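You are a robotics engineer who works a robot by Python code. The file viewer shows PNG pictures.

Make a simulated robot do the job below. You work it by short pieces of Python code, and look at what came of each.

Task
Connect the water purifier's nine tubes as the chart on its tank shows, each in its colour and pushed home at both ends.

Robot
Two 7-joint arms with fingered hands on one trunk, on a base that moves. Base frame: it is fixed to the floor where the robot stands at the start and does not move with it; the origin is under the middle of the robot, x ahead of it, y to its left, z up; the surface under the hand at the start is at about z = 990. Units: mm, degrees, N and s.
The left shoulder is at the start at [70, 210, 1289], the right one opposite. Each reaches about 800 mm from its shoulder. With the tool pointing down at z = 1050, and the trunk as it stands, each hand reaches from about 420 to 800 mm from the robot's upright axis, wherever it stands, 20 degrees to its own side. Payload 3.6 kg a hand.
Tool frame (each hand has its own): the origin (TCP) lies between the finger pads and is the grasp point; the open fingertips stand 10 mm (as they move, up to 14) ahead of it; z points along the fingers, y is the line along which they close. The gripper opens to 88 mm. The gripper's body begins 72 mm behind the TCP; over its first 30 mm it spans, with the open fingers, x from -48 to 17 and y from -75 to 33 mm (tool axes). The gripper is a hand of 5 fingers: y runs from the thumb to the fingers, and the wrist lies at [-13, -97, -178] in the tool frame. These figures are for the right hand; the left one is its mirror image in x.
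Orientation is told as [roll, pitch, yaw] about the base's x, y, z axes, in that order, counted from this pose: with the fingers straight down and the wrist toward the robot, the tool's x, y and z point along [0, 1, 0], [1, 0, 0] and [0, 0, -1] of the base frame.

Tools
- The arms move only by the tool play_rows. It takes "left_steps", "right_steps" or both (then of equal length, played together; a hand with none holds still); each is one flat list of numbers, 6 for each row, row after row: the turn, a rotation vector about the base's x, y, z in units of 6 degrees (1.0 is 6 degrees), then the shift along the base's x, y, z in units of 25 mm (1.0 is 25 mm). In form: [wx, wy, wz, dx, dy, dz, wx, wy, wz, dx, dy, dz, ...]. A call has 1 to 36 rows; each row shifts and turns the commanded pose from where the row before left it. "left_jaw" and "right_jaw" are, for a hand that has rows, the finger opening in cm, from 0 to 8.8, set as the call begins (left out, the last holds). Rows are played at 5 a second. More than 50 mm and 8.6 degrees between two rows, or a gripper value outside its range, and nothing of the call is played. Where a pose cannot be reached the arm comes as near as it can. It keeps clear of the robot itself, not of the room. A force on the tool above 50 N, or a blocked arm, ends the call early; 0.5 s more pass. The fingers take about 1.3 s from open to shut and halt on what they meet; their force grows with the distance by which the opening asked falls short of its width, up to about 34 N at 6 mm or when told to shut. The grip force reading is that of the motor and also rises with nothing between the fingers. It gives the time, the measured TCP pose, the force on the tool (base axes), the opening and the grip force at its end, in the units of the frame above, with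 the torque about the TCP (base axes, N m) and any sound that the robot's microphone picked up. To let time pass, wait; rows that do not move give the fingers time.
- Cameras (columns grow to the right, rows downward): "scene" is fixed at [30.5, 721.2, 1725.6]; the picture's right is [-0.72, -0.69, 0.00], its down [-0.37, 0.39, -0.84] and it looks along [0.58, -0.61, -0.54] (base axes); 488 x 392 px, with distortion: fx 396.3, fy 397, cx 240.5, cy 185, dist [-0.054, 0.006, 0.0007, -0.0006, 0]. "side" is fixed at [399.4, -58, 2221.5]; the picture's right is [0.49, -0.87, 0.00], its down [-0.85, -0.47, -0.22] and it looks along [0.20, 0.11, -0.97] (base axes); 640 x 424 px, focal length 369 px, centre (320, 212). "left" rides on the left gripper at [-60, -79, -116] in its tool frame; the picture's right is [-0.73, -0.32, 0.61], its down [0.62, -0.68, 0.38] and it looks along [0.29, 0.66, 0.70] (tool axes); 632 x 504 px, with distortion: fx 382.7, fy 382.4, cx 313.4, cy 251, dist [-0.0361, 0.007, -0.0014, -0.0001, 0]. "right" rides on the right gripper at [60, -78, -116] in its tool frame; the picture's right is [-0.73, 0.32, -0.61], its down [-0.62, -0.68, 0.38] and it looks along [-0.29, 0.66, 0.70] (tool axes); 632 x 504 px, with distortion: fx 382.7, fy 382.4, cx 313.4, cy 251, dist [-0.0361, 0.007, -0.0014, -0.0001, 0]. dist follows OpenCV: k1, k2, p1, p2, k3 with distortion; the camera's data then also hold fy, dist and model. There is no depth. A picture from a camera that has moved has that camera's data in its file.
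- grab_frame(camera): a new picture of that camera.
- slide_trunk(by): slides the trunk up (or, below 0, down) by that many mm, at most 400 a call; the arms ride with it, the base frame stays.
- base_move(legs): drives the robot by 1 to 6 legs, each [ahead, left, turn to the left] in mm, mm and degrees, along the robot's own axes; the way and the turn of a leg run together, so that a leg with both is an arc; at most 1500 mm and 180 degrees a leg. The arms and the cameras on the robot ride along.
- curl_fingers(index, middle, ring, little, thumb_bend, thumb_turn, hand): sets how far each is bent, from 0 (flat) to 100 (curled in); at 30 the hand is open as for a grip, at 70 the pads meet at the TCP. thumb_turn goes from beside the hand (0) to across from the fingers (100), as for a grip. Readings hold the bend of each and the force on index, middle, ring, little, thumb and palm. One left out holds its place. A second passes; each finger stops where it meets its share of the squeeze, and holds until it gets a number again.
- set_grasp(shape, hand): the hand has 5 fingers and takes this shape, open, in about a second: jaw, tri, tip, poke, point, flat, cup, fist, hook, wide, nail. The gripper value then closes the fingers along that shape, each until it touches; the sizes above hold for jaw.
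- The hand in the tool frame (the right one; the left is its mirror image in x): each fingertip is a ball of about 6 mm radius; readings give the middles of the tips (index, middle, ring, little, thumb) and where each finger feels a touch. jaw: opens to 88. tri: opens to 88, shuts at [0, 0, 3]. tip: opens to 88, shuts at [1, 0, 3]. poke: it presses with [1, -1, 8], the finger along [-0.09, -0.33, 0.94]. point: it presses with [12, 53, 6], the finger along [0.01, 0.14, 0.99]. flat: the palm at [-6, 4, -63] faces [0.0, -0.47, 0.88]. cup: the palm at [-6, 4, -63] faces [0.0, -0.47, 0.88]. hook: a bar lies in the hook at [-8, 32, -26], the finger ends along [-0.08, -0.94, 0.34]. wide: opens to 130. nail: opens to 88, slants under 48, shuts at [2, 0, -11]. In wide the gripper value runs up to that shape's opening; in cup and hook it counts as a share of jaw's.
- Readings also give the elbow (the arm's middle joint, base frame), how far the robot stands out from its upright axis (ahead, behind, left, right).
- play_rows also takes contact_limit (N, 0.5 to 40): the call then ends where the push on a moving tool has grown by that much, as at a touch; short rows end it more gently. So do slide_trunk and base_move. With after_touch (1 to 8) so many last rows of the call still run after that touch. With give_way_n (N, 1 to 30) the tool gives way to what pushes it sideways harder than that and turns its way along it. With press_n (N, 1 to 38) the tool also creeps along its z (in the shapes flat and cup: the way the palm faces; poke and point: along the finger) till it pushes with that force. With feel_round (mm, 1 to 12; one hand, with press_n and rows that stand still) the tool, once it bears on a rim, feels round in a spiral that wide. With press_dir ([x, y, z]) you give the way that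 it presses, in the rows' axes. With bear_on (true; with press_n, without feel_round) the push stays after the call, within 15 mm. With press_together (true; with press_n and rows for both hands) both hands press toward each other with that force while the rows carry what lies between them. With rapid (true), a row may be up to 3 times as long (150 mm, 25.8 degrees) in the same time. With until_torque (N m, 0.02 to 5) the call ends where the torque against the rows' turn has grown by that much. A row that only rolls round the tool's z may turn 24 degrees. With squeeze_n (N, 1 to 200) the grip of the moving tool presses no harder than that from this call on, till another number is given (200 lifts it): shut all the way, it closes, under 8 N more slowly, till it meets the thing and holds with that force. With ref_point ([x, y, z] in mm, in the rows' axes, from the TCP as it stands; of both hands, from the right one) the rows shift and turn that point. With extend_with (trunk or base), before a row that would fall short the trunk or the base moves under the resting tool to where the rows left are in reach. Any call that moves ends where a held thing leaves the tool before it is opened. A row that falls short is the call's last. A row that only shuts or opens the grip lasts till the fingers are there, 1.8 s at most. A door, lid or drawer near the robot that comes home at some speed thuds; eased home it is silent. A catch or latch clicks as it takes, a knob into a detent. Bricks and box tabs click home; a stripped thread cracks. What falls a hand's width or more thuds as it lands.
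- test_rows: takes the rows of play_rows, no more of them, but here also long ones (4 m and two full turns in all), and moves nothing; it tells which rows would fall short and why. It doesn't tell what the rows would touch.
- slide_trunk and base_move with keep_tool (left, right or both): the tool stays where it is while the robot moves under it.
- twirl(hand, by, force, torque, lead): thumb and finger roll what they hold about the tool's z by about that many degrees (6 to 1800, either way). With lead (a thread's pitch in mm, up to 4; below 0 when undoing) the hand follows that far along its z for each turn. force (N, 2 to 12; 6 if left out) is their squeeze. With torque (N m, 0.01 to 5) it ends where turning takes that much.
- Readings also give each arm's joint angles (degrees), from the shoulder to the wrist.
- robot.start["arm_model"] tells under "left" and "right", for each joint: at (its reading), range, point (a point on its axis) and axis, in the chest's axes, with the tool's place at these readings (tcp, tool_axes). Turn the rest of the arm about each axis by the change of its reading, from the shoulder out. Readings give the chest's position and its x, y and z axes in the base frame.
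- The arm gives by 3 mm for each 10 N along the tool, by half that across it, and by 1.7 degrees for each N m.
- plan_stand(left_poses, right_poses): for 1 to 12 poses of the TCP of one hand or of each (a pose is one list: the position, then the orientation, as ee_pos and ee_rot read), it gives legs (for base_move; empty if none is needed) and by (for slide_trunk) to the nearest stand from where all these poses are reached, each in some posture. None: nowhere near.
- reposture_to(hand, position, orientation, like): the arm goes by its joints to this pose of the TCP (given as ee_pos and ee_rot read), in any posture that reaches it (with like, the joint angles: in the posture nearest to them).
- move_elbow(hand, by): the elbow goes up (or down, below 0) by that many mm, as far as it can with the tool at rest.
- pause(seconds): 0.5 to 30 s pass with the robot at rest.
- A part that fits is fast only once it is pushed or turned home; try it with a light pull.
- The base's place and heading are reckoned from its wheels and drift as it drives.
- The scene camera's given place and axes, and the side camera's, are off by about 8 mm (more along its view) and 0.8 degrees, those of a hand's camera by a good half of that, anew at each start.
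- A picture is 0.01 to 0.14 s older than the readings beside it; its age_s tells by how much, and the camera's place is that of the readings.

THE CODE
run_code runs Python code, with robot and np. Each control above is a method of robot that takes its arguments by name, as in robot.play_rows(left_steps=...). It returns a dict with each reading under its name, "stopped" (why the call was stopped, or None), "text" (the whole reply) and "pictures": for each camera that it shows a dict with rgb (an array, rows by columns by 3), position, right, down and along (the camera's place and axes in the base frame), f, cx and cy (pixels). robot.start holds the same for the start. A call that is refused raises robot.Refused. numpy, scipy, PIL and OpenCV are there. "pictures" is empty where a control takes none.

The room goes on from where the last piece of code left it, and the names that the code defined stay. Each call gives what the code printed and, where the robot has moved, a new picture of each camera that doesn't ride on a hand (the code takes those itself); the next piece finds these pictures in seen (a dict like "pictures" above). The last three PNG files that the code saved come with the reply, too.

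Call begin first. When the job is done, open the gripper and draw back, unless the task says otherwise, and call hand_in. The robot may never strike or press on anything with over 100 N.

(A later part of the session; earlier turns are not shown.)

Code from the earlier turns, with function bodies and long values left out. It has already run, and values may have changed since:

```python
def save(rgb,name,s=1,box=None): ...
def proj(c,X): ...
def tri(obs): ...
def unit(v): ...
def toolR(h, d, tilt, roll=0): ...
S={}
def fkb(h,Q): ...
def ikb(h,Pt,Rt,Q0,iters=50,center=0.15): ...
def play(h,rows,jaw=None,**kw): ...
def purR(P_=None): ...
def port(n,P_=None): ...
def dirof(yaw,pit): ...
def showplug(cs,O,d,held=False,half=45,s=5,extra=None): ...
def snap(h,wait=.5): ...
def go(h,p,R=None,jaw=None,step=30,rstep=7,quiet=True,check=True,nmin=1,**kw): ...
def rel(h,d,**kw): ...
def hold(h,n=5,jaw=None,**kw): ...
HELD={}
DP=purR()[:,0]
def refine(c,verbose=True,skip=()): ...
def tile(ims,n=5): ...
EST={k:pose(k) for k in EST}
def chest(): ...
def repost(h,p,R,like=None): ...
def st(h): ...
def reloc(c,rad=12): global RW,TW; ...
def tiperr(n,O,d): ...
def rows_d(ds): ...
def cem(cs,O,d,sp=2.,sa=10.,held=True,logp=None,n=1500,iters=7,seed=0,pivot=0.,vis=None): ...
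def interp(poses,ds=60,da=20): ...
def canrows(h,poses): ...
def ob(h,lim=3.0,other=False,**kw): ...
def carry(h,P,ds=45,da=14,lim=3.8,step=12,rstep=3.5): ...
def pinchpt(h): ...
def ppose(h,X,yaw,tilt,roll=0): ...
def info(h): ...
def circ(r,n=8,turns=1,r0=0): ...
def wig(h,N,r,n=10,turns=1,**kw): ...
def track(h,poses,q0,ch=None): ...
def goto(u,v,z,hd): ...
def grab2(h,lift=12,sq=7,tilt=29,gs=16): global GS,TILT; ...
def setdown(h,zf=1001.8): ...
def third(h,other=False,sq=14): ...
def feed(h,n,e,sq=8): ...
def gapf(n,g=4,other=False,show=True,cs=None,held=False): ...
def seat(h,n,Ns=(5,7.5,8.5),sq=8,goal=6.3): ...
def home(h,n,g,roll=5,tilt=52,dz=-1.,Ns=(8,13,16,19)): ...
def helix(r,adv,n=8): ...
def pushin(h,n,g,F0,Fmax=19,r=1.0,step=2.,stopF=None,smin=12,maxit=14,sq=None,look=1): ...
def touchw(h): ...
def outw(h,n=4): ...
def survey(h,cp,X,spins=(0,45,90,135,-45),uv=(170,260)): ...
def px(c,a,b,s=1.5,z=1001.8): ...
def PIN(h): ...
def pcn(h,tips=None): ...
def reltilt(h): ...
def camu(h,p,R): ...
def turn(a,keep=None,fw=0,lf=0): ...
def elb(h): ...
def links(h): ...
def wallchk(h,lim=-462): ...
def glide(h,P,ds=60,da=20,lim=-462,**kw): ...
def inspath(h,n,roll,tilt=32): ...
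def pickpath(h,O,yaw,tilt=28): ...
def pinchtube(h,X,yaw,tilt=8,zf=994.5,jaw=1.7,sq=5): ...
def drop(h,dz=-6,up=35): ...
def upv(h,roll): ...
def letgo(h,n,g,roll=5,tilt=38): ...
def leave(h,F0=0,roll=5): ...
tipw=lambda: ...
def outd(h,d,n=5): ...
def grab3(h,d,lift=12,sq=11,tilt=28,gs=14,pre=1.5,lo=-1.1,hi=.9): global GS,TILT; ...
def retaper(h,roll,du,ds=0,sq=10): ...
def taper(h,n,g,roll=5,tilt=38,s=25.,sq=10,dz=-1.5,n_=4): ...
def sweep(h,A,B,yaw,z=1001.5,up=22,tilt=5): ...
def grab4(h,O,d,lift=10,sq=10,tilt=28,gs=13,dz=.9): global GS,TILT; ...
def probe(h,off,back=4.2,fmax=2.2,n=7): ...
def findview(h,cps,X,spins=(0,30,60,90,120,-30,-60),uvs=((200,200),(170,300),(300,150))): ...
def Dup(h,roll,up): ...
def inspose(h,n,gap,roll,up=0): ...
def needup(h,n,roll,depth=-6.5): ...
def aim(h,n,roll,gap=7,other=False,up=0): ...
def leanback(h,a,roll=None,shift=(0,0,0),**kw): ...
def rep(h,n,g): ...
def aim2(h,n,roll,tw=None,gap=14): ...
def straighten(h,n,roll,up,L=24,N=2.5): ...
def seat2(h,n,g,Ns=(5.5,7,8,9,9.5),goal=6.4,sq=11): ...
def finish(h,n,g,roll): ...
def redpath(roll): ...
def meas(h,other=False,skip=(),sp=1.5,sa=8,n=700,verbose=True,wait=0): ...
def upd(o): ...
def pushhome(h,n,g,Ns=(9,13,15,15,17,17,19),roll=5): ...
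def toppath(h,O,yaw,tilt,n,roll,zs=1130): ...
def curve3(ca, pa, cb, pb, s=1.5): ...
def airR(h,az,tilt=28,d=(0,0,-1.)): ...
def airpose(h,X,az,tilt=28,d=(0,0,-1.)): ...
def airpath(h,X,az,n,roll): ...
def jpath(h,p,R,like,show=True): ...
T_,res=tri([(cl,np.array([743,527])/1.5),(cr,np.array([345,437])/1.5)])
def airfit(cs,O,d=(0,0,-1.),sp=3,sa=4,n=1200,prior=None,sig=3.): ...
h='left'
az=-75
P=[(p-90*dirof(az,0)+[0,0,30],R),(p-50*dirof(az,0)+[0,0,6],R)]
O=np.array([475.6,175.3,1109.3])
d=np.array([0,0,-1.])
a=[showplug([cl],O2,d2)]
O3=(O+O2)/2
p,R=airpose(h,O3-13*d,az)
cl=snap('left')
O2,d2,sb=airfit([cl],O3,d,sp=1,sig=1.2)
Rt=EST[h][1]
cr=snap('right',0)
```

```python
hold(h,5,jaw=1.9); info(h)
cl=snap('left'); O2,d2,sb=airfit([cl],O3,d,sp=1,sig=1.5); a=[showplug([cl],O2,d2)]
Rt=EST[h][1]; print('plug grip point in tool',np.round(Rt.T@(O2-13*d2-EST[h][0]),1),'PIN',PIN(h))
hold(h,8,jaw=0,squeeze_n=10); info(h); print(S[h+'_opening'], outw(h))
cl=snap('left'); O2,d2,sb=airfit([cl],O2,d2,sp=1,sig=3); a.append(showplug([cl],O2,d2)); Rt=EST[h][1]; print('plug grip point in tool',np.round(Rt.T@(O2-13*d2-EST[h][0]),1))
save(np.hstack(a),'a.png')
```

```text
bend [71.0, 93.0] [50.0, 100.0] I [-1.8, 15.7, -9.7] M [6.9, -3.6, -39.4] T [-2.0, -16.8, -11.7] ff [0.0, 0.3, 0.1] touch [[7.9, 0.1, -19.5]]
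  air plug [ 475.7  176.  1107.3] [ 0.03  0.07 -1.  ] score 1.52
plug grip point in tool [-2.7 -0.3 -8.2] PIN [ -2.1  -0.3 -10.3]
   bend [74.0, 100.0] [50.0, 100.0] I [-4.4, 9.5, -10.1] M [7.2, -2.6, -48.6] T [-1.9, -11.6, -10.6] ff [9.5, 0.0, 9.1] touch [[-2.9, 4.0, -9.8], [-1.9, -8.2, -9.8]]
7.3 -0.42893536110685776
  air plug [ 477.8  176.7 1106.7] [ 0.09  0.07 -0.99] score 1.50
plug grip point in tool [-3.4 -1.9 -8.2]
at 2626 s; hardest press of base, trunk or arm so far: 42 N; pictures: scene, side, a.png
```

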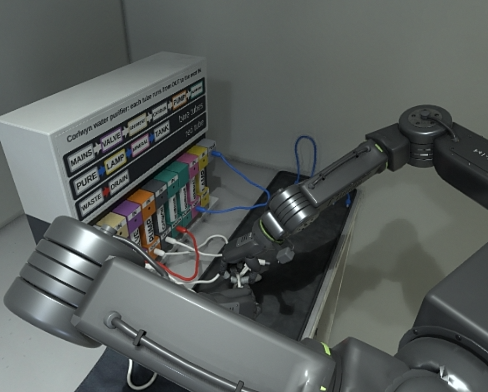

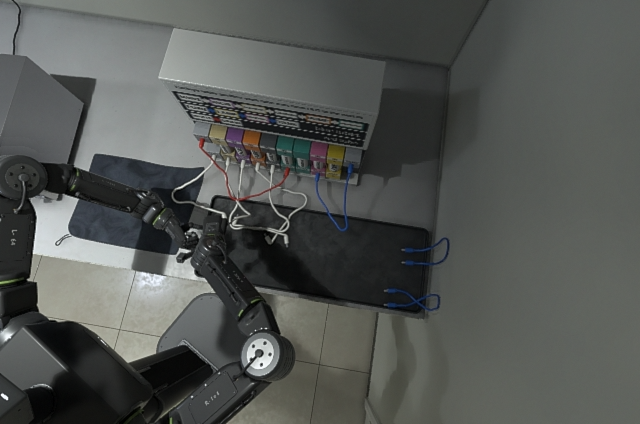

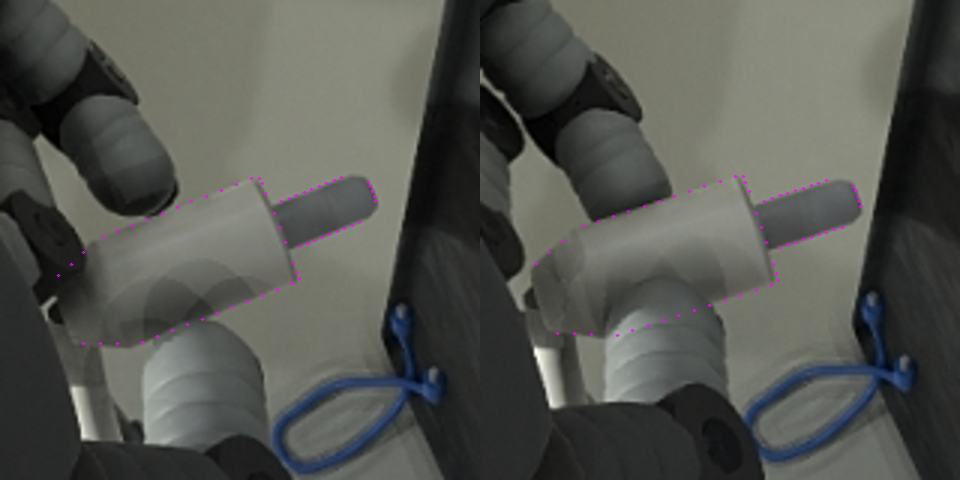

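```python
ims=[]; HELD.pop(h,None); GS=13; TILT=24
O,d,cs=ob(h,6)
hold('right',6,jaw=3.2,squeeze_n=20); O,d,cs=ob(h,4)
snap('right',0); rel('right',[0,-25,35],step=6,contact_limit=3); O,d,cs=ob(h,4)
rel('right',[-10,-60,40],step=15,contact_limit=4); O,d,cs=ob(h,4); info(h)
save(tile(ims,4),'a.png',.7); cr=snap('right',0); save(cr['rgb'],'b.png')
```

```text
t2626 tip [ 479.1  177.5 1094.5] yp [ 30.7 -82.8] tilt 26.2 side -7.0 s 14.3 out 1.7 sc 1.57 ff 9.4 0.0 9.2 op 7.6
  t2629 tip [ 476.6  178.9 1093.5] yp [ 87.5 -84.1] tilt 22.6 side -1.8 s 14.3 out 1.8 sc 1.55 ff 8.8 0.0 8.6 op 8.1
  t2631 tip [ 477.2  178.5 1093.9] yp [ 70.8 -84.4] tilt 23.6 side -3.1 s 14.4 out 2.1 sc 1.60 ff 8.9 0.0 8.9 op 8.1
  t2634 tip [ 477.7  177.1 1093.9] yp [ 66.6 -84.5] tilt 23.8 side -3.4 s 14.4 out 2.0 sc 1.60 ff 9.1 0.1 9.0 op 8.1
   bend [74.0, 100.0] [50.0, 100.0] I [-4.2, 9.0, -10.3] M [7.2, -2.6, -48.6] T [-3.2, -12.6, -11.8] ff [9.1, 0.1, 9.0] touch [[-3.8, 5.2, -9.8], [-3.8, -8.2, -11.5]]
at 2634 s; hardest press of base, trunk or arm so far: 42 N; pictures: scene, side, a.png, b.png
```

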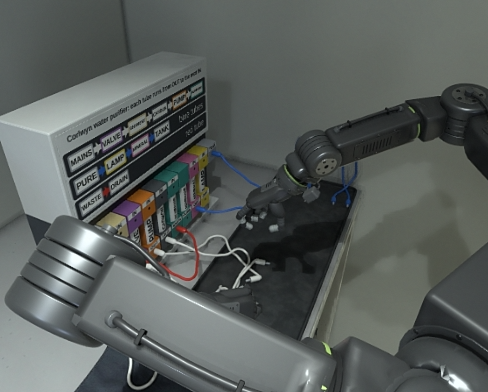

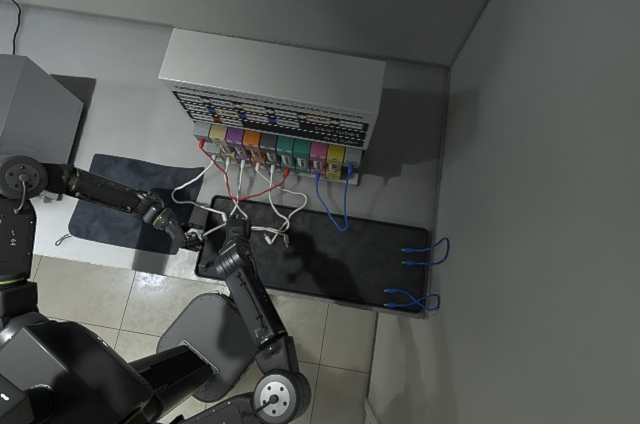

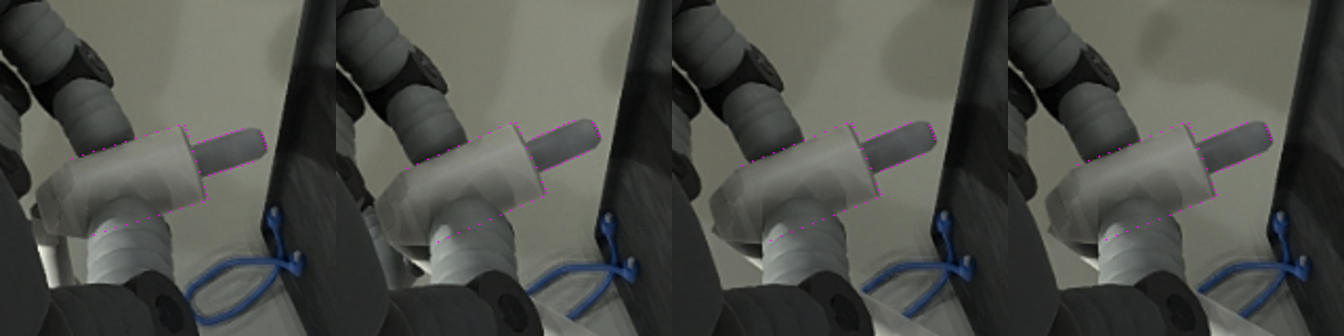

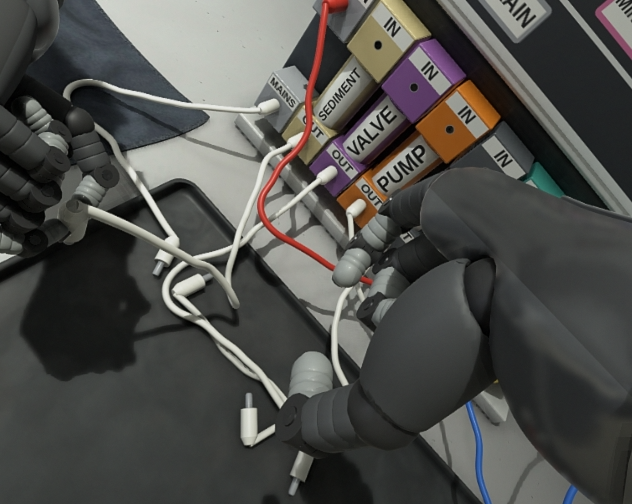

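```python
p,R=EST['right']; 
P=[(np.array([470,-60,1240.]),R),(np.array([430,-200,1260.]),R)]; print(canrows('right',P)); glide('right',P); st('right')
n='T4'; roll=65; ims=[]
Pn=port(n)
P=[airpose(h,(490,150,1150),-75,d=unit([.5,0,-.87])),ppose(h,[540,100,1200],-1.4,27,roll),ppose(h,[630,40,1205],-1.4,27,roll)]
print(canrows(h,P+inspath(h,n,roll,27)))
O,d,cs=carry(h,P,ds=50,da=18,lim=4); st(h)
save(tile(ims,5),'a.png',.5); save(cs[0]['rgb'],'b.png',1.3)
```

```text
(True, 'every row is in reach')
right p [ 429.37 -199.88 1260.3 ] q [103.  54. -99.  79. 115. -60. -22.] elb [  54. -200. 1419.] F [ 0.54  0.02 -0.1 ] open 32.6 grip 0.0
(False, 'left hand would fall short: row 7, 13, 14, 15, 16, 17, 18, 20, 22 (row 7: joint 2 at its end (1 is at the shoulder); short by 4.0 mm and 3.0 degrees; another posture of the arm reaches the last pose; with extend_with the robot looks for a place from which the rows are in reach)')
  t2642 tip [ 494.7  164.8 1110.4] yp [ 23.8 -66.6] tilt 21.1 side -8.7 s 13.9 out 2.0 sc 1.79 ff 8.7 0.0 8.4 op 6.9
  t2644 tip [ 503.9  153.5 1125.7] yp [ 13.7 -63.1] tilt 21.0 side 2.1 s 14.0 out 1.6 sc 2.03 ff 8.3 0.1 8.1 op 7.2
  t2646 tip [ 524.4  139.9 1145.3] yp [ 10.7 -42.4] tilt 23.6 side -2.5 s 14.6 out 1.7 sc 1.72 ff 9.0 0.1 8.8 op 7.4
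  t2650 tip [ 541.5  128.1 1163.7] yp [  7.6 -25.4] tilt 24.7 side -4.3 s 14.6 out 2.0 sc 1.90 ff 9.2 0.0 9.0 op 6.2
  t2652 tip [ 554.1  112.3 1185.5] yp [ 3.1 -9.2] tilt 25.2 side -5.1 s 14.6 out 1.8 sc 2.28 ff 9.3 0.0 9.0 op 6.0
go left err [-7.98  8.8  -6.35] rot [-4.93  8.92  3.37] q [ -66.  147.   55.  116. -110.   43.   59.]
  t2653 tip [ 560.   107.9 1192.6] yp [ 3.  -4.5] tilt 24.2 side -3.6 s 14.5 out 1.8 sc 2.22 ff 9.2 0.1 9.0 op 6.0
go left err [-36.39  29.4   -7.81] rot [-5.05  8.51  2.98] q [ -66.  147.   55.  116. -111.   43.   59.]
  t2654 tip [ 561.3  110.7 1196.2] yp [9.1 5.6] tilt 14.5 side -10.3 s 14.8 out 3.0 sc 2.22 ff 9.2 0.1 8.9 op 6.0
go left err [-63.19  47.94  -7.98] rot [-4.85  8.27  3.03] q [ -66.  147.   55.  116. -110.   43.   58.]
  t2655 tip [ 564.2  110.4 1198. ] yp [11.1  8.8] tilt 11.5 side -12.4 s 14.6 out 4.0 sc 2.39 ff 9.2 0.1 8.9 op 6.0
go left err [-91.5   67.02  -8.05] rot [-4.77  8.11  2.79] q [ -66.  147.   55.  115. -110.   42.   58.]
  t2656 tip [ 566.4  108.8 1199.2] yp [11.   8.5] tilt 11.9 side -12.0 s 14.6 out 3.9 sc 2.46 ff 9.1 0.0 8.8 op 5.9
left p [ 541.08   97.9  1192.4 ] q [ -66.  147.   55.  115. -110.   42.   58.] elb [ 496.  472. 1478.] F [ 0.09 -0.03 -0.4 ] open 5.9 grip 10.2
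at 2656 s; hardest press of base, trunk or arm so far: 42 N; pictures: scene, side, a.png, b.png
```

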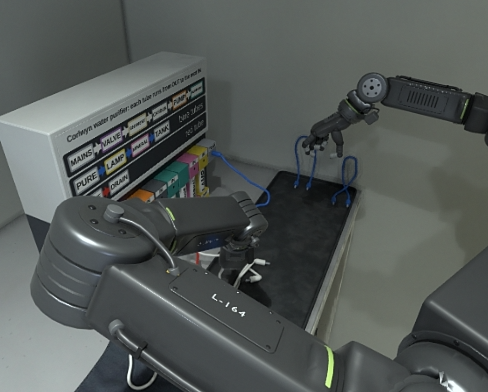

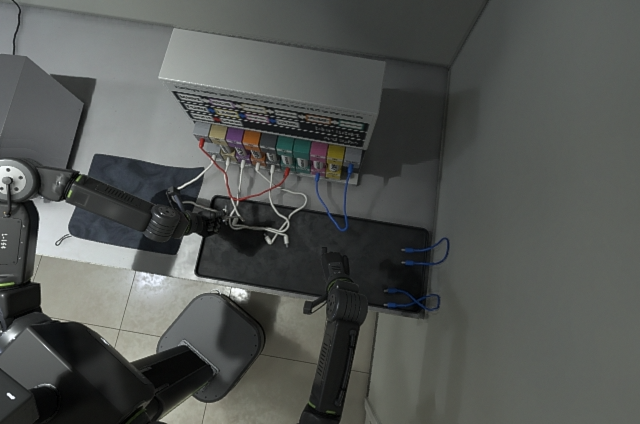

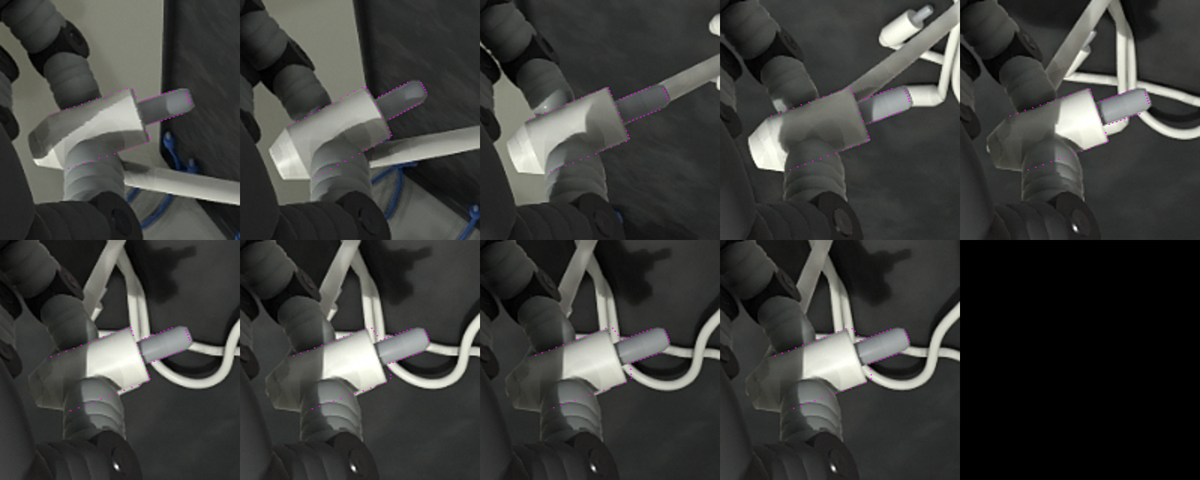

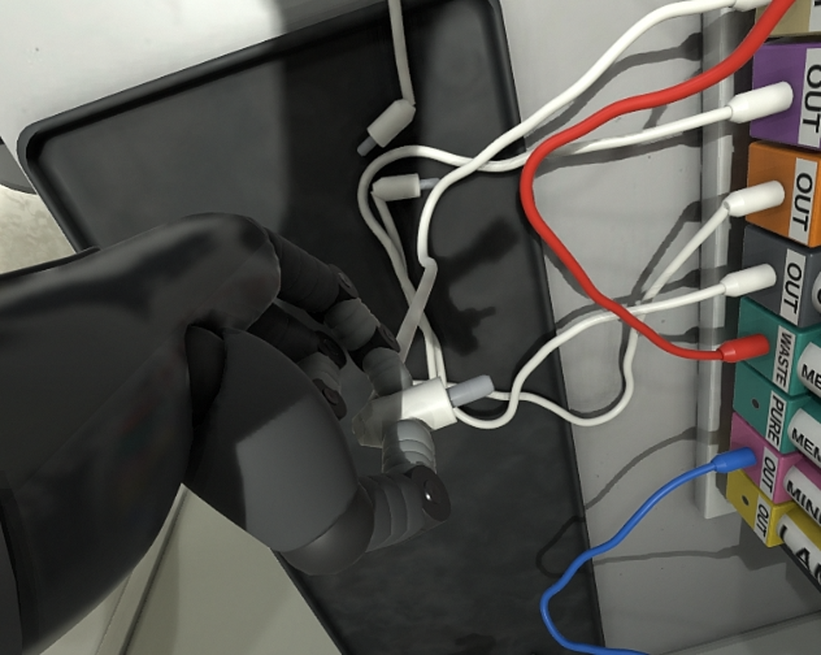

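```python
snap(h,0); p,R=EST[h]; q0=np.array(S[h+'_joint angles'],float); print(q0)
cp,cR=chest()
seeds=np.array([[a,b,c_,110,d_,50,45] for a,b,c_,d_ in [(30,50,-45,-65),(50,50,-65,-85),(70,48,-80,-100),(90,40,-100,-125),(110,35,-120,-140),(0,70,-20,-55),(-20,90,0,-60),(-40,110,20,-70)]],float)
Q,err,marg,ps=ikb(h,np.tile(cR.T@(p-cp),(len(seeds),1)),np.tile(cR.T@R,(len(seeds),1,1)),seeds,40,center=0.)
for q,e,m,x in zip(Q,err,marg,ps):
    T=np.linspace(0,1,11)[:,None]; pp,RR,_,_=fkb(h,q0+(q-q0)*T); dev=pp@cR.T+cp-p; i=np.linalg.norm(dev,axis=1).argmax()
    w,_,_=track(h,interp([(p,R),ppose(h,[630,40,1205],-1.4,27,roll)]+inspath(h,n,roll,27)),q)
    print(np.round(q),'err %.1f marg %.0f'%(e,m),'elbow',np.round(x[3]@cR.T+cp),'dev',np.round(dev[i]),'path',np.round(w))
```

```text
[ -65.5  146.9   54.7  114.9 -109.8   42.5   57.5]
[  69.   38.  -71.  114. -123.   77.   37.] err 0.0 marg 4 elbow [ 497.  493. 1295.] dev [166. 390.  13.] path [24.]
[  75.   40.  -78.  114. -121.   73.   40.] err 0.0 marg 8 elbow [ 502.  495. 1317.] dev [179. 381.  57.] path [24.]
[  83.   40.  -87.  114. -118.   68.   44.] err 0.0 marg 13 elbow [ 506.  496. 1348.] dev [178. 383.  56.] path [26.]
[  93.   40. -100.  114. -115.   60.   48.] err 0.0 marg 21 elbow [ 508.  493. 1389.] dev [176. 385.  52.] path [27.]
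[ 106.   37. -116.  114. -111.   50.   53.] err 0.0 marg 30 elbow [ 503.  481. 1441.] dev [173. 383.  42.] path [29.]
[  66.   37.  -67.  114. -125.   80.   36.] err 0.0 marg 1 elbow [ 493.  491. 1282.] dev [166. 391.  13.] path [23.]
[ -65.  146.   54.  115. -109.   42.   56.] err 7.9 marg 1 elbow [ 493.  475. 1476.] dev [0. 5. 2.] path [-156.]
[ -65.  146.   54.  115. -109.   42.   56.] err 7.9 marg 1 elbow [ 493.  475. 1476.] dev [0. 5. 2.] path [-156.]
at 2656 s; hardest press of base, trunk or arm so far: 42 N; pictures: none, as the robot has not moved
```

```python
ims=[]; TILT=24
R=toolR(h,dirof(-10,0),27,80); print(canrows(h,[(np.array([500,200,1175.]),R),(np.array([490,300,1160.]),R)]))
for X in [(520,150,1185),(505,200,1175),(495,245,1165),(490,290,1155)]:
    p,R=ppose(h,X,-8,27,78); go(h,p,R,step=12,rstep=3.5); HELD.pop(h,None); O,d,cs=ob(h,5,n=600); st(h)
save(tile(ims,4),'a.png',.6); save(cs[0]['rgb'],'b.png',1.3)
```

```text
(True, 'every row is in reach')
  t2657 tip [ 548.4  148.7 1191.3] yp [ 0.7 11.4] tilt 15.8 side -9.1 s 14.8 out 2.6 sc 2.25 ff 9.0 0.0 8.6 op 5.9
left p [ 523.42  141.34 1182.1 ] q [ -66.  135.   48.  128. -141.   36.   67.] elb [ 493.  536. 1457.] F [ 0.73 -0.05 -0.2 ] open 5.9 grip 10.0
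  t2659 tip [ 532.   192.9 1178. ] yp [-6.3  3.9] tilt 24.2 side -3.7 s 14.3 out 2.4 sc 1.98 ff 9.0 0.0 8.6 op 5.9
left p [ 506.8   189.18 1172.7 ] q [ -63.  127.   41.  136. -148.   36.   69.] elb [ 480.  578. 1451.] F [-0.99 -0.71  0.2 ] open 5.9 grip 10.1
  t2660 tip [ 521.1  243.2 1171.8] yp [-2.2  7.7] tilt 20.0 side -6.2 s 14.6 out 1.6 sc 2.11 ff 8.9 0.0 8.5 op 5.8
left p [ 497.48  235.17 1164.1 ] q [ -60.  116.   34.  141. -151.   36.   63.] elb [ 454.  634. 1433.] F [-0.37  0.45 -0.5 ] open 5.8 grip 10.0
  t2662 tip [ 516.6  285.7 1160. ] yp [-2.5  6.9] tilt 20.5 side -5.5 s 14.4 out 2.6 sc 2.07 ff 8.9 0.1 8.6 op 5.8
left p [ 490.89  279.87 1153.4 ] q [ -52.  104.   22.  144. -151.   34.   51.] elb [ 418.  683. 1415.] F [-0.55 -0.65 -0.4 ] open 5.8 grip 9.7
at 2662 s; hardest press of base, trunk or arm so far: 42 N; pictures: scene, side, a.png, b.png
```

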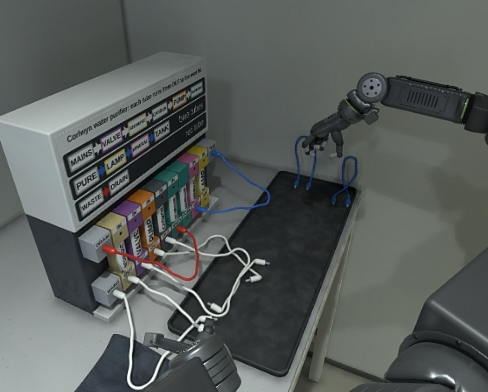

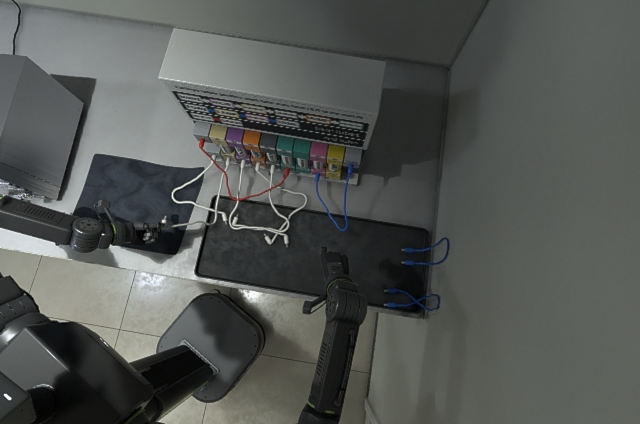

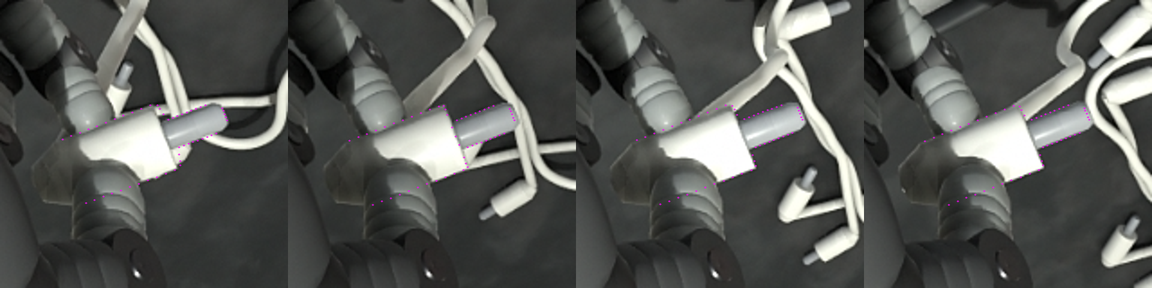

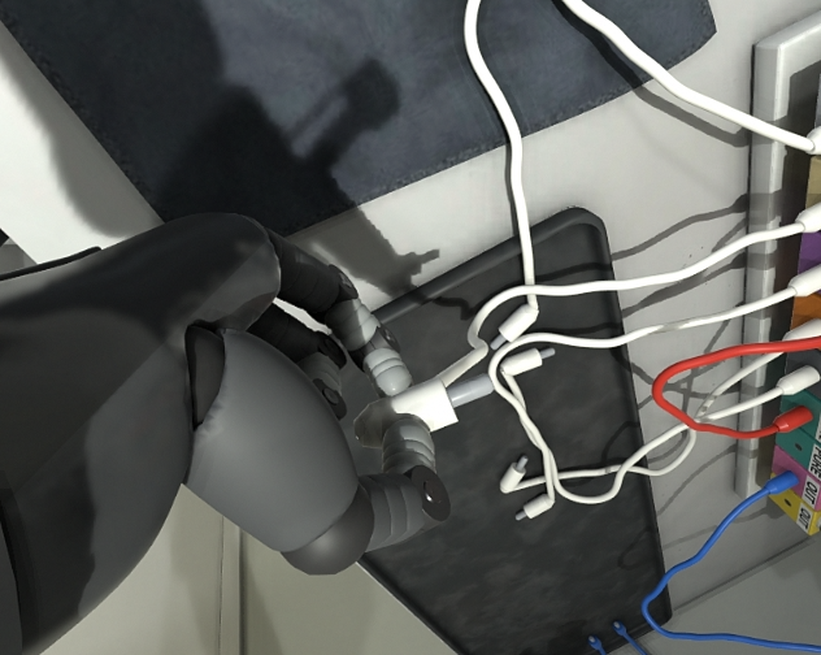

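```python
def swing(h,q0,p,R,seeds):
    cp,cR=chest(); seeds=np.array(seeds,float)
    Q,err,marg,ps=ikb(h,np.tile(cR.T@(p-cp),(len(seeds),1)),np.tile(cR.T@R,(len(seeds),1,1)),seeds,40,center=0.)
    for q,e,m,x in zip(Q,err,marg,ps):
        T=np.linspace(0,1,11)[:,None]; pp,RR,_,_=fkb(h,q0+(q-q0)*T); P_=pp@cR.T+cp; dev=P_-(P_[0]+(P_[-1]-P_[0])*T); i=np.linalg.norm(dev,axis=1).argmax()
        print('  ',np.round(q),'err %.1f marg %.0f'%(e,m),'elbow',np.round(x[3]@cR.T+cp),'dev',np.round(dev[i]))
q0=np.array(S[h+'_joint angles'],float)
sd=[[20,70,-45,138,-140,60,40],[50,70,-70,138,-150,60,40],[0,70,-20,138,-130,60,40],[80,75,-100,138,-150,40,50]]
for X,rl in [((490,290,1155),78),((520,330,1155),78),((520,330,1155),60),((530,360,1160),70)]:
    print(X,rl); swing(h,q0,*ppose(h,X,-8,27,rl),sd)
print('air'); swing(h,q0,*airpose(h,(490,300,1155),-75,d=unit([.7,0,-.7])),sd)
```

```text
(490, 290, 1155) 78
   [  20.   81.  -44.  143. -136.   45.   26.] err 0.9 marg 1 elbow [ 386.  707. 1327.] dev [26. 41.  2.]
   [  47.   84.  -72.  143. -138.   42.   30.] err 0.9 marg 1 elbow [ 395.  704. 1346.] dev [28. 47.  2.]
   [   1.   75.  -22.  143. -133.   50.   19.] err 0.9 marg 1 elbow [ 371.  709. 1294.] dev [27. 40.  2.]
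   [  81.   84. -107.  143. -141.   39.   35.] err 0.8 marg 1 elbow [ 402.  700. 1363.] dev [31. 53.  3.]
(520, 330, 1155) 78
   [  16.   93.  -42.  138. -127.   31.   19.] err 0.0 marg 6 elbow [ 372.  724. 1383.] dev [14. 22.  1.]
   [  46.   92.  -71.  138. -126.   32.   17.] err 0.0 marg 6 elbow [ 370.  725. 1376.] dev [21. 34.  2.]
   [ -13.   97.  -16.  138. -132.   27.   25.] err 0.0 marg 6 elbow [ 381.  716. 1405.] dev [ 5.  7. -1.]
   [  82.   92. -107.  138. -126.   33.   16.] err 0.0 marg 6 elbow [ 368.  726. 1371.] dev [27. 48.  3.]
(520, 330, 1155) 60
   [  29.   82.  -44.  141. -125.   64.   13.] err 0.0 marg 3 elbow [ 393.  704. 1336.] dev [35. 44.  5.]
   [  55.   84.  -72.  141. -125.   61.   16.] err 0.0 marg 3 elbow [ 398.  703. 1355.] dev [35. 49.  5.]
   [  12.   77.  -25.  141. -125.   69.   10.] err 0.0 marg 3 elbow [ 385.  704. 1308.] dev [36. 43.  6.]
   [  89.   84. -107.  141. -125.   58.   19.] err 0.0 marg 3 elbow [ 403.  700. 1373.] dev [36. 54.  5.]
(530, 360, 1160) 70
   [  18.   98.  -42.  138. -120.   35.   12.] err 0.0 marg 6 elbow [ 364.  727. 1410.] dev [13. 15. -0.]
   [  49.   95.  -70.  138. -118.   39.    8.] err 0.0 marg 6 elbow [ 358.  733. 1391.] dev [22. 30.  3.]
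   [  -9.  108.  -21.  138. -127.   25.   25.] err 0.0 marg 6 elbow [ 381.  704. 1462.] dev [-2. -3. -5.]
   [  86.   95. -106.  138. -117.   42.    6.] err 0.0 marg 6 elbow [ 352.  736. 1374.] dev [32. 49.  6.]
air
   [ 15.  88. -39. 132. -73.  26.  14.] err 0.0 marg 12 elbow [ 378.  718. 1357.] dev [ 12.  39. -18.]
   [ 45.  88. -69. 132. -71.  25.  13.] err 0.0 marg 12 elbow [ 381.  717. 1363.] dev [ 15.  48. -18.]
   [-13.  81.  -8. 132. -79.  33.  18.] err 0.0 marg 12 elbow [ 364.  722. 1324.] dev [ 17.  34. -17.]
   [  81.   88. -106.  132.  -70.   24.   12.] err 0.0 marg 12 elbow [ 383.  716. 1368.] dev [ 21.  58. -16.]
at 2662 s; hardest press of base, trunk or arm so far: 42 N; pictures: none, as the robot has not moved
```

```python
p,R=ppose(h,(510,270,1165),-8,27,78); q1=jpath(h,p,R,[70,75,-92,139,-138,44,32])
repost(h,p,R,like=q1); O,d,cs=ob(h,5,n=600)
P=[ppose(h,[540,130,1200],-1.4,27,70),ppose(h,[630,40,1205],-1.4,27,roll)]
ok,t=canrows(h,P+inspath(h,n,roll,27)); print(ok,t)
if ok:
    ims=[]; O,d,cs=carry(h,P,ds=50,da=18,lim=4.5); st(h)
    save(tile(ims,6),'a.png',.45); save(cs[0]['rgb'],'b.png',1.3)
```

```text
margin [-1.] [  66.   79.  -87.  139. -134.   43.   30.]
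  tcp [ 489.  281. 1154.] wrist [ 416.  421. 1281.] elbow [ 420.  682. 1413.]
  tcp [ 517.  312. 1159.] wrist [ 425.  441. 1286.] elbow [ 397.  703. 1413.]
  tcp [ 530.  328. 1160.] wrist [ 431.  452. 1287.] elbow [ 381.  717. 1400.]
  tcp [ 534.  327. 1159.] wrist [ 433.  452. 1284.] elbow [ 375.  722. 1379.]
  tcp [ 530.  310. 1159.] wrist [ 435.  440. 1282.] elbow [ 380.  717. 1359.]
  tcp [ 521.  284. 1160.] wrist [ 437.  422. 1283.] elbow [ 395.  704. 1347.]
  tcp [ 511.  260. 1163.] wrist [ 438.  401. 1289.] elbow [ 416.  686. 1349.]
left p [ 511.85  260.62 1162.4 ] q [  65.   80.  -86.  140. -133.   44.   30.] elb [ 412.  689. 1350.] F [ 0.07  0.19 -0.2 ] open 5.9 grip 9.9
  t2665 tip [ 535.9  269.6 1173.1] yp [-1.  11.3] tilt 17.9 side -9.7 s 15.0 out 0.2 sc 2.10 ff 8.9 0.0 8.6 op 5.9
True every row is in reach
  t2667 tip [ 546.5  222.7 1182.5] yp [ 7.3 13.7] tilt 11.0 side -10.0 s 14.8 out 3.7 sc 2.37 ff 8.9 0.0 8.5 op 5.9
  t2668 tip [ 557.7  176.6 1194.8] yp [5.4 8.2] tilt 15.7 side -5.4 s 14.8 out 2.5 sc 2.10 ff 9.5 0.0 9.1 op 5.1
  t2670 tip [ 566.5  130.7 1205.1] yp [ 8.8 10.5] tilt 13.9 side -6.3 s 15.0 out 2.5 sc 2.29 ff 9.6 0.1 9.1 op 5.1
  t2671 tip [ 598.1  101.8 1207.3] yp [7.  9.2] tilt 15.7 side -5.5 s 14.8 out 2.9 sc 2.16 ff 9.5 0.0 9.1 op 5.1
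  t2672 tip [ 626.9   69.4 1208.8] yp [10.1 11.3] tilt 12.4 side -5.7 s 14.5 out 4.2 sc 1.99 ff 9.5 0.0 9.0 op 5.1
  t2674 tip [ 656.7   39.6 1210.2] yp [7.4 9. ] tilt 15.3 side -4.8 s 14.6 out 3.5 sc 1.86 ff 9.5 0.0 9.0 op 5.1
left p [ 632.16   31.42 1201.6 ] q [  82.   27.  -83.   86. -119.   68.   23.] elb [ 503.  422. 1345.] F [-0.18  0.7   0.1 ] open 5.1 grip 10.1
at 2674 s; hardest press of base, trunk or arm so far: 42 N; pictures: scene, side, a.png, b.png
```

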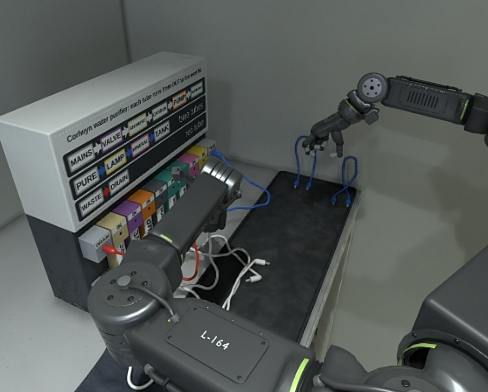

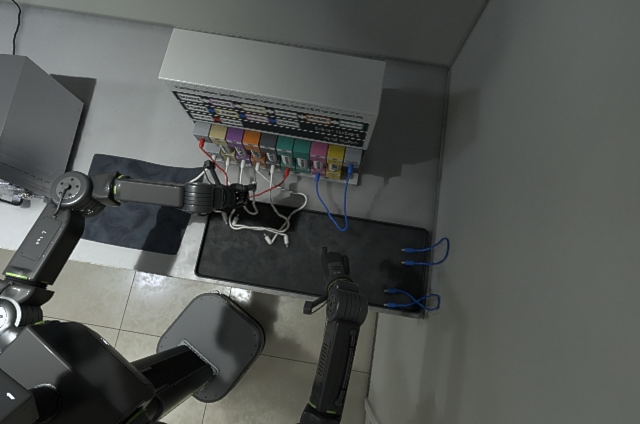

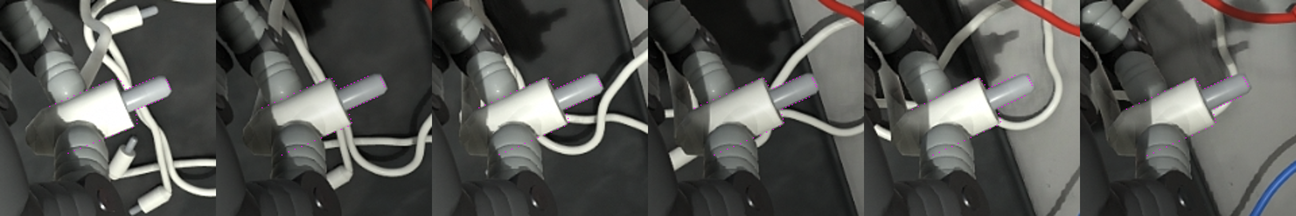

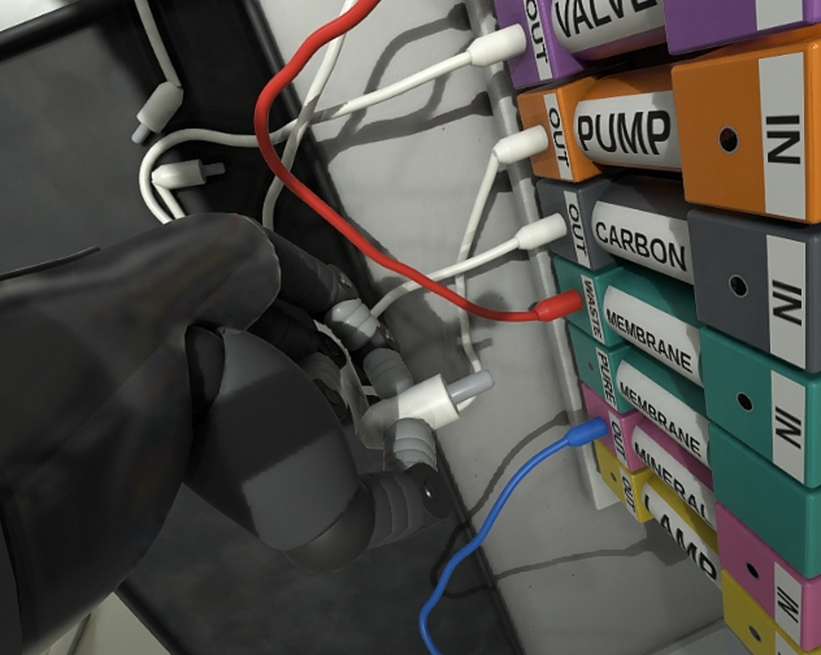

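```python
cl=snap('left'); reloc(cl)
p,R=findview('right',[(570,-190,1270),(540,-170,1270),(560,-220,1250)],(700,30,1195),uvs=((200,200),(170,250),(250,150),(300,150)))
print(np.round(p+R@np.array([-13,-97,-178])))
glide('right',[(p,R)]); st('right'); cr=snap('right'); refine(cr)
ims=[]; O,d,cs=ob(h,6,other=True,n=1500); save(ims[-1],'a.png'); save(cr['rgb'],'b.png',1.3)
```

```text
reloc 6 [-0.92 -0.32 -0.24  0.    0.   -0.02] res 0.05 chest [  39.18  315.66 1381.1 ]
view (540, -170, 1270) (200, 200) 90 [ 579.  -45. 1193.]
[ 469. -213. 1219.]
right p [ 581.6   -44.11 1191.5 ] q [ 69.  18. -71.  32. 146. -68.  35.] elb [ 204.  -98. 1282.] F [ 0.2  -0.92 -0.4 ] open 32.6 grip 0.0
refine ['T1', 'T2', 'T3', 'T4', 'T5', 'B6'] [ 0.53  0.25  0.62  0.03  0.   -0.03] res 0.05
  t2684 tip [ 658.    38.6 1208.9] yp [5.1 7.3] tilt 18.1 side -4.2 s 14.5 out 3.9 sc 1.94 ff 9.8 0.1 9.2 op 5.1
at 2684 s; hardest press of base, trunk or arm so far: 42 N; pictures: scene, side, a.png, b.png
```

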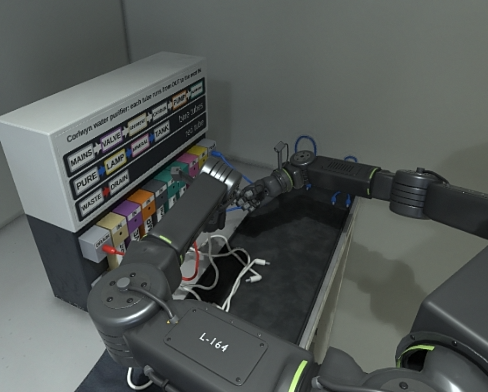

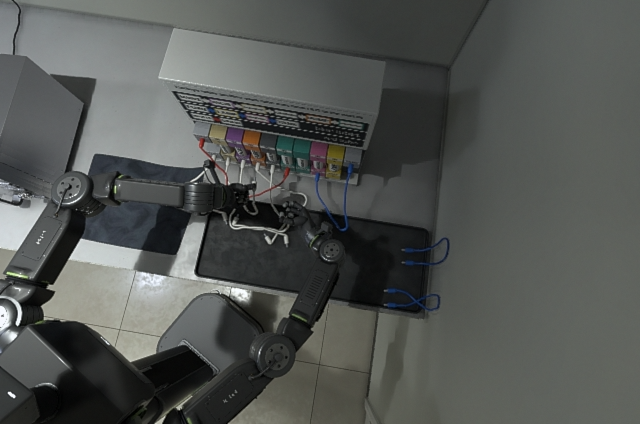

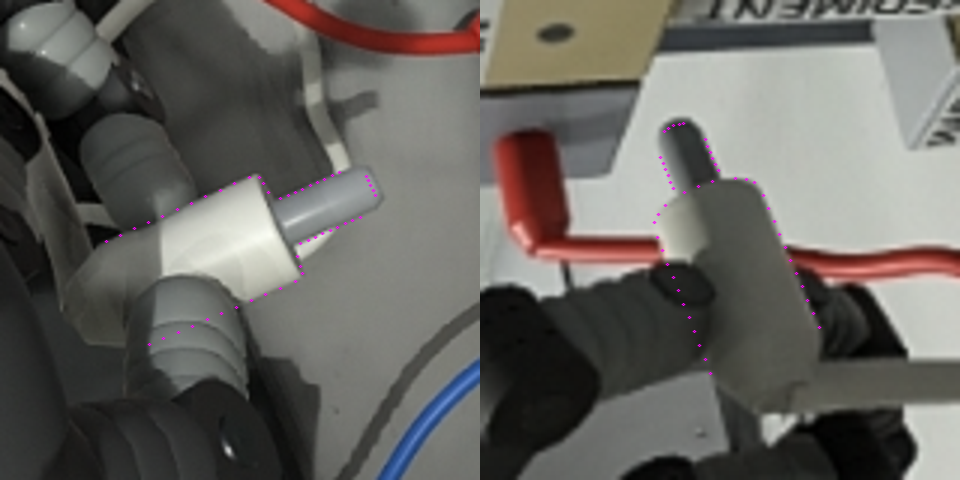

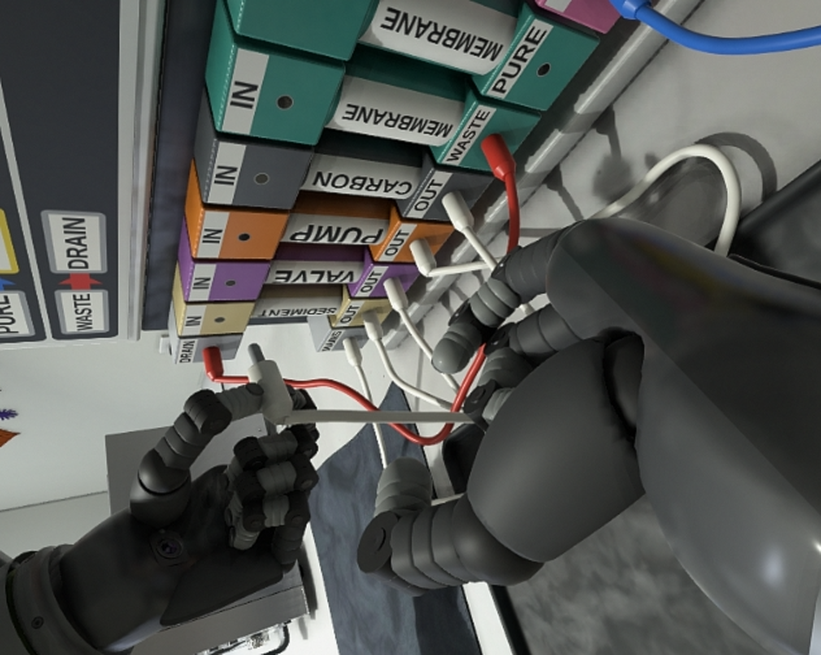

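```python
def aim3(h,n,roll,tw=27,gap=14,other=True):
    up=max(0,tw-reltilt(h)); p,R=inspose(h,n,gap+25,roll,up); go(h,p,R,step=10,rstep=3); hold(h,2); O,d,cs=ob(h,6,other=other,sp=1,sa=5,n=1200)
    up=max(0,tw-reltilt(h)); p,R=inspose(h,n,gap+6,roll,up); go(h,p,R,step=6,rstep=3,contact_limit=4); hold(h,2); O,d,cs=ob(h,6,other=other,sp=1,sa=5,n=1200)
    up=max(0,tw-reltilt(h)); p,R=inspose(h,n,gap,roll,up); go(h,p,R,step=4,rstep=2); hold(h,2); E=[]
    for k in range(2):
        O,d,cs=ob(h,6,other=other,sp=.8,sa=3,n=1200); E.append(tiperr(n,O,d)); hold(h,1)
    e=np.mean(E,0); U=upv(h,roll); up=np.degrees(np.arcsin(d@U)); S['up']=up; Rp=purR()
    print('  aim',np.round(e,1),'up %.1f side %.1f'%(up,np.degrees(np.arcsin(d@np.cross(U,DP)))),'cam u %.1f'%camu(h,*EST[h]))
    play(h,rows_d([Rp@np.array([-e[0]-7,-e[1],-e[2]])/3]*3)+[[0]*6]*2); return up
roll=55; print(canrows(h,inspath(h,n,roll,27)))
ims=[]; up=aim3(h,n,roll,tw=27); st(h)
adv=feed(h,n,np.array([-7,0,0]),sq=10); c=snap(h,0); cr=snap('right',0)
save(np.vstack(ims[-2:]),'a.png',.6); save(c['rgb'],'b.png',3,box=(240,200,480,380)); u=proj(cr,port(n))[0].astype(int); save(cr['rgb'],'c.png',4,box=(u[0]-60,u[1]-50,u[0]+80,u[1]+90))
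```

```text
(True, 'every row is in reach')
  t2686 tip [ 713.5   20.3 1190.1] yp [6.9 4.1] tilt 17.6 side -2.7 s 15.2 out 3.7 sc 1.70 ff 9.7 0.0 9.3 op 5.1
  t2688 tip [ 733.6   21.6 1191.7] yp [ 7.8 10.2] tilt 13.8 side -5.6 s 14.3 out 5.0 sc 1.66 ff 9.7 0.1 9.2 op 5.1
  t2690 tip [ 738.6   20.4 1191.3] yp [8. 6.] tilt 15.8 side -4.9 s 14.5 out 4.4 sc 1.69 ff 9.6 0.0 9.2 op 5.1
  t2691 tip [ 738.2   20.9 1191.7] yp [8.9 6.7] tilt 14.6 side -5.1 s 14.3 out 5.1 sc 1.66 ff 9.7 0.0 9.2 op 5.1
  aim [-14.2  -0.    1. ] up 12.3 side 0.3 cam u -31.1
left p [ 720.1    12.71 1182.9 ] q [  87.    8.  -86.   42. -104.   69.   -4.] elb [ 477.  330. 1361.] F [ 0.4  -0.67 -0.9 ] open 5.1 grip 9.7
   adv -0.6 [0.2 0.1 0.1]
   adv 0.8 [-0.1  0.2  0.5]
   adv 2.2 [-0.8 -0.5  0.9]
   adv 3.6 [-2.   0.   0.5]
at 2699 s; hardest press of base, trunk or arm so far: 42 N; pictures: scene, side, a.png, b.png, c.png
```

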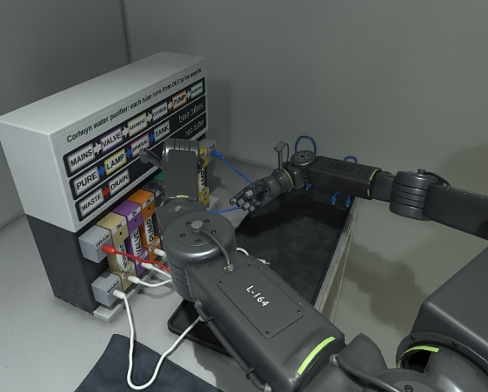

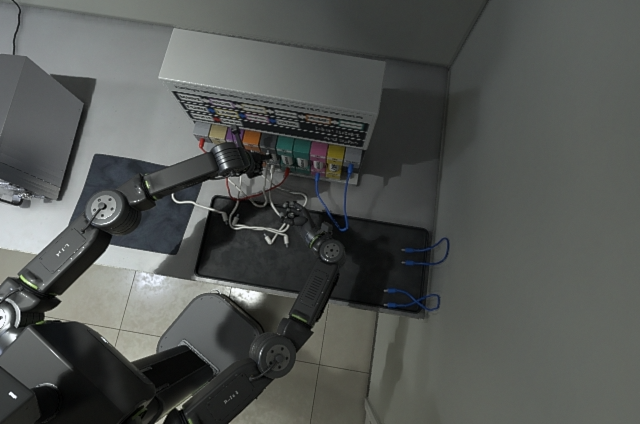

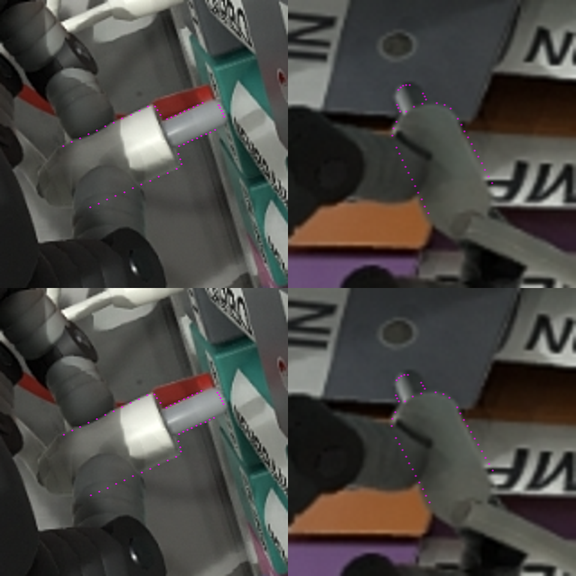

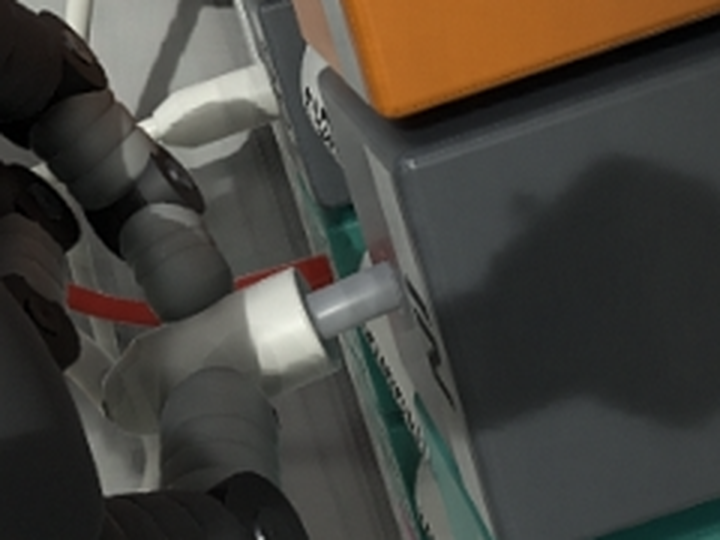

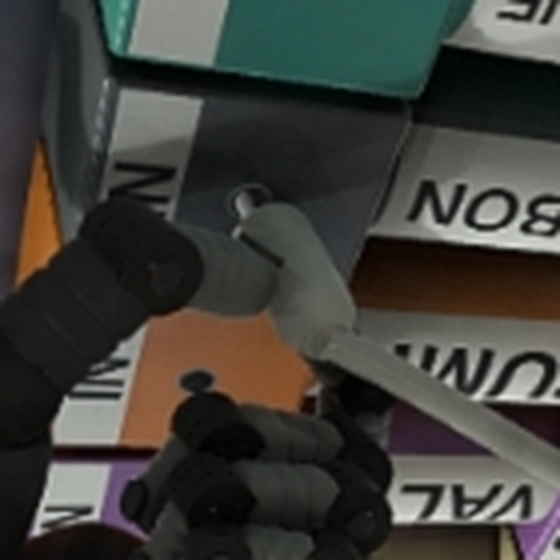

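```python
ims=[]; g=straighten(h,n,roll,up-1); g=seat2(h,n,g); info(h); c=snap(h,0); cr=snap('right',0)
save(c['rgb'],'b.png',3,box=(240,200,480,380)); u=proj(cr,port(n))[0].astype(int); save(cr['rgb'],'c.png',4,box=(u[0]-60,u[1]-50,u[0]+80,u[1]+90))
```

```text
gap 11.1 [2.6 1.6] sc 2.05 s 14.6 ff 9.2 9.3
     pinch [-25.7   2.1   1.3] F [-2.4 -0.5 -0.4] dff -0.1 cam -15
   wig adv 6.2 F [-3.8 -0.3  0.5] []
   gap 5.3 [ 3.5 -1. ] sc 2.10 s 13.6 ff 10.8 10.5
     pinch [-18.9   3.1   2.2] F [-3.8 -0.4  0.5] dff 0.3 cam -9
   bend [74.0, 100.0] [50.0, 100.0] I [-2.9, 7.6, -10.0] M [7.2, -2.6, -48.6] T [-3.2, -11.8, -11.0] ff [10.8, 0.0, 10.5] touch [[-1.0, 5.0, -7.7], [-0.3, -8.3, -6.1]]
at 2706 s; hardest press of base, trunk or arm so far: 42 N; pictures: scene, side, b.png, c.png
```

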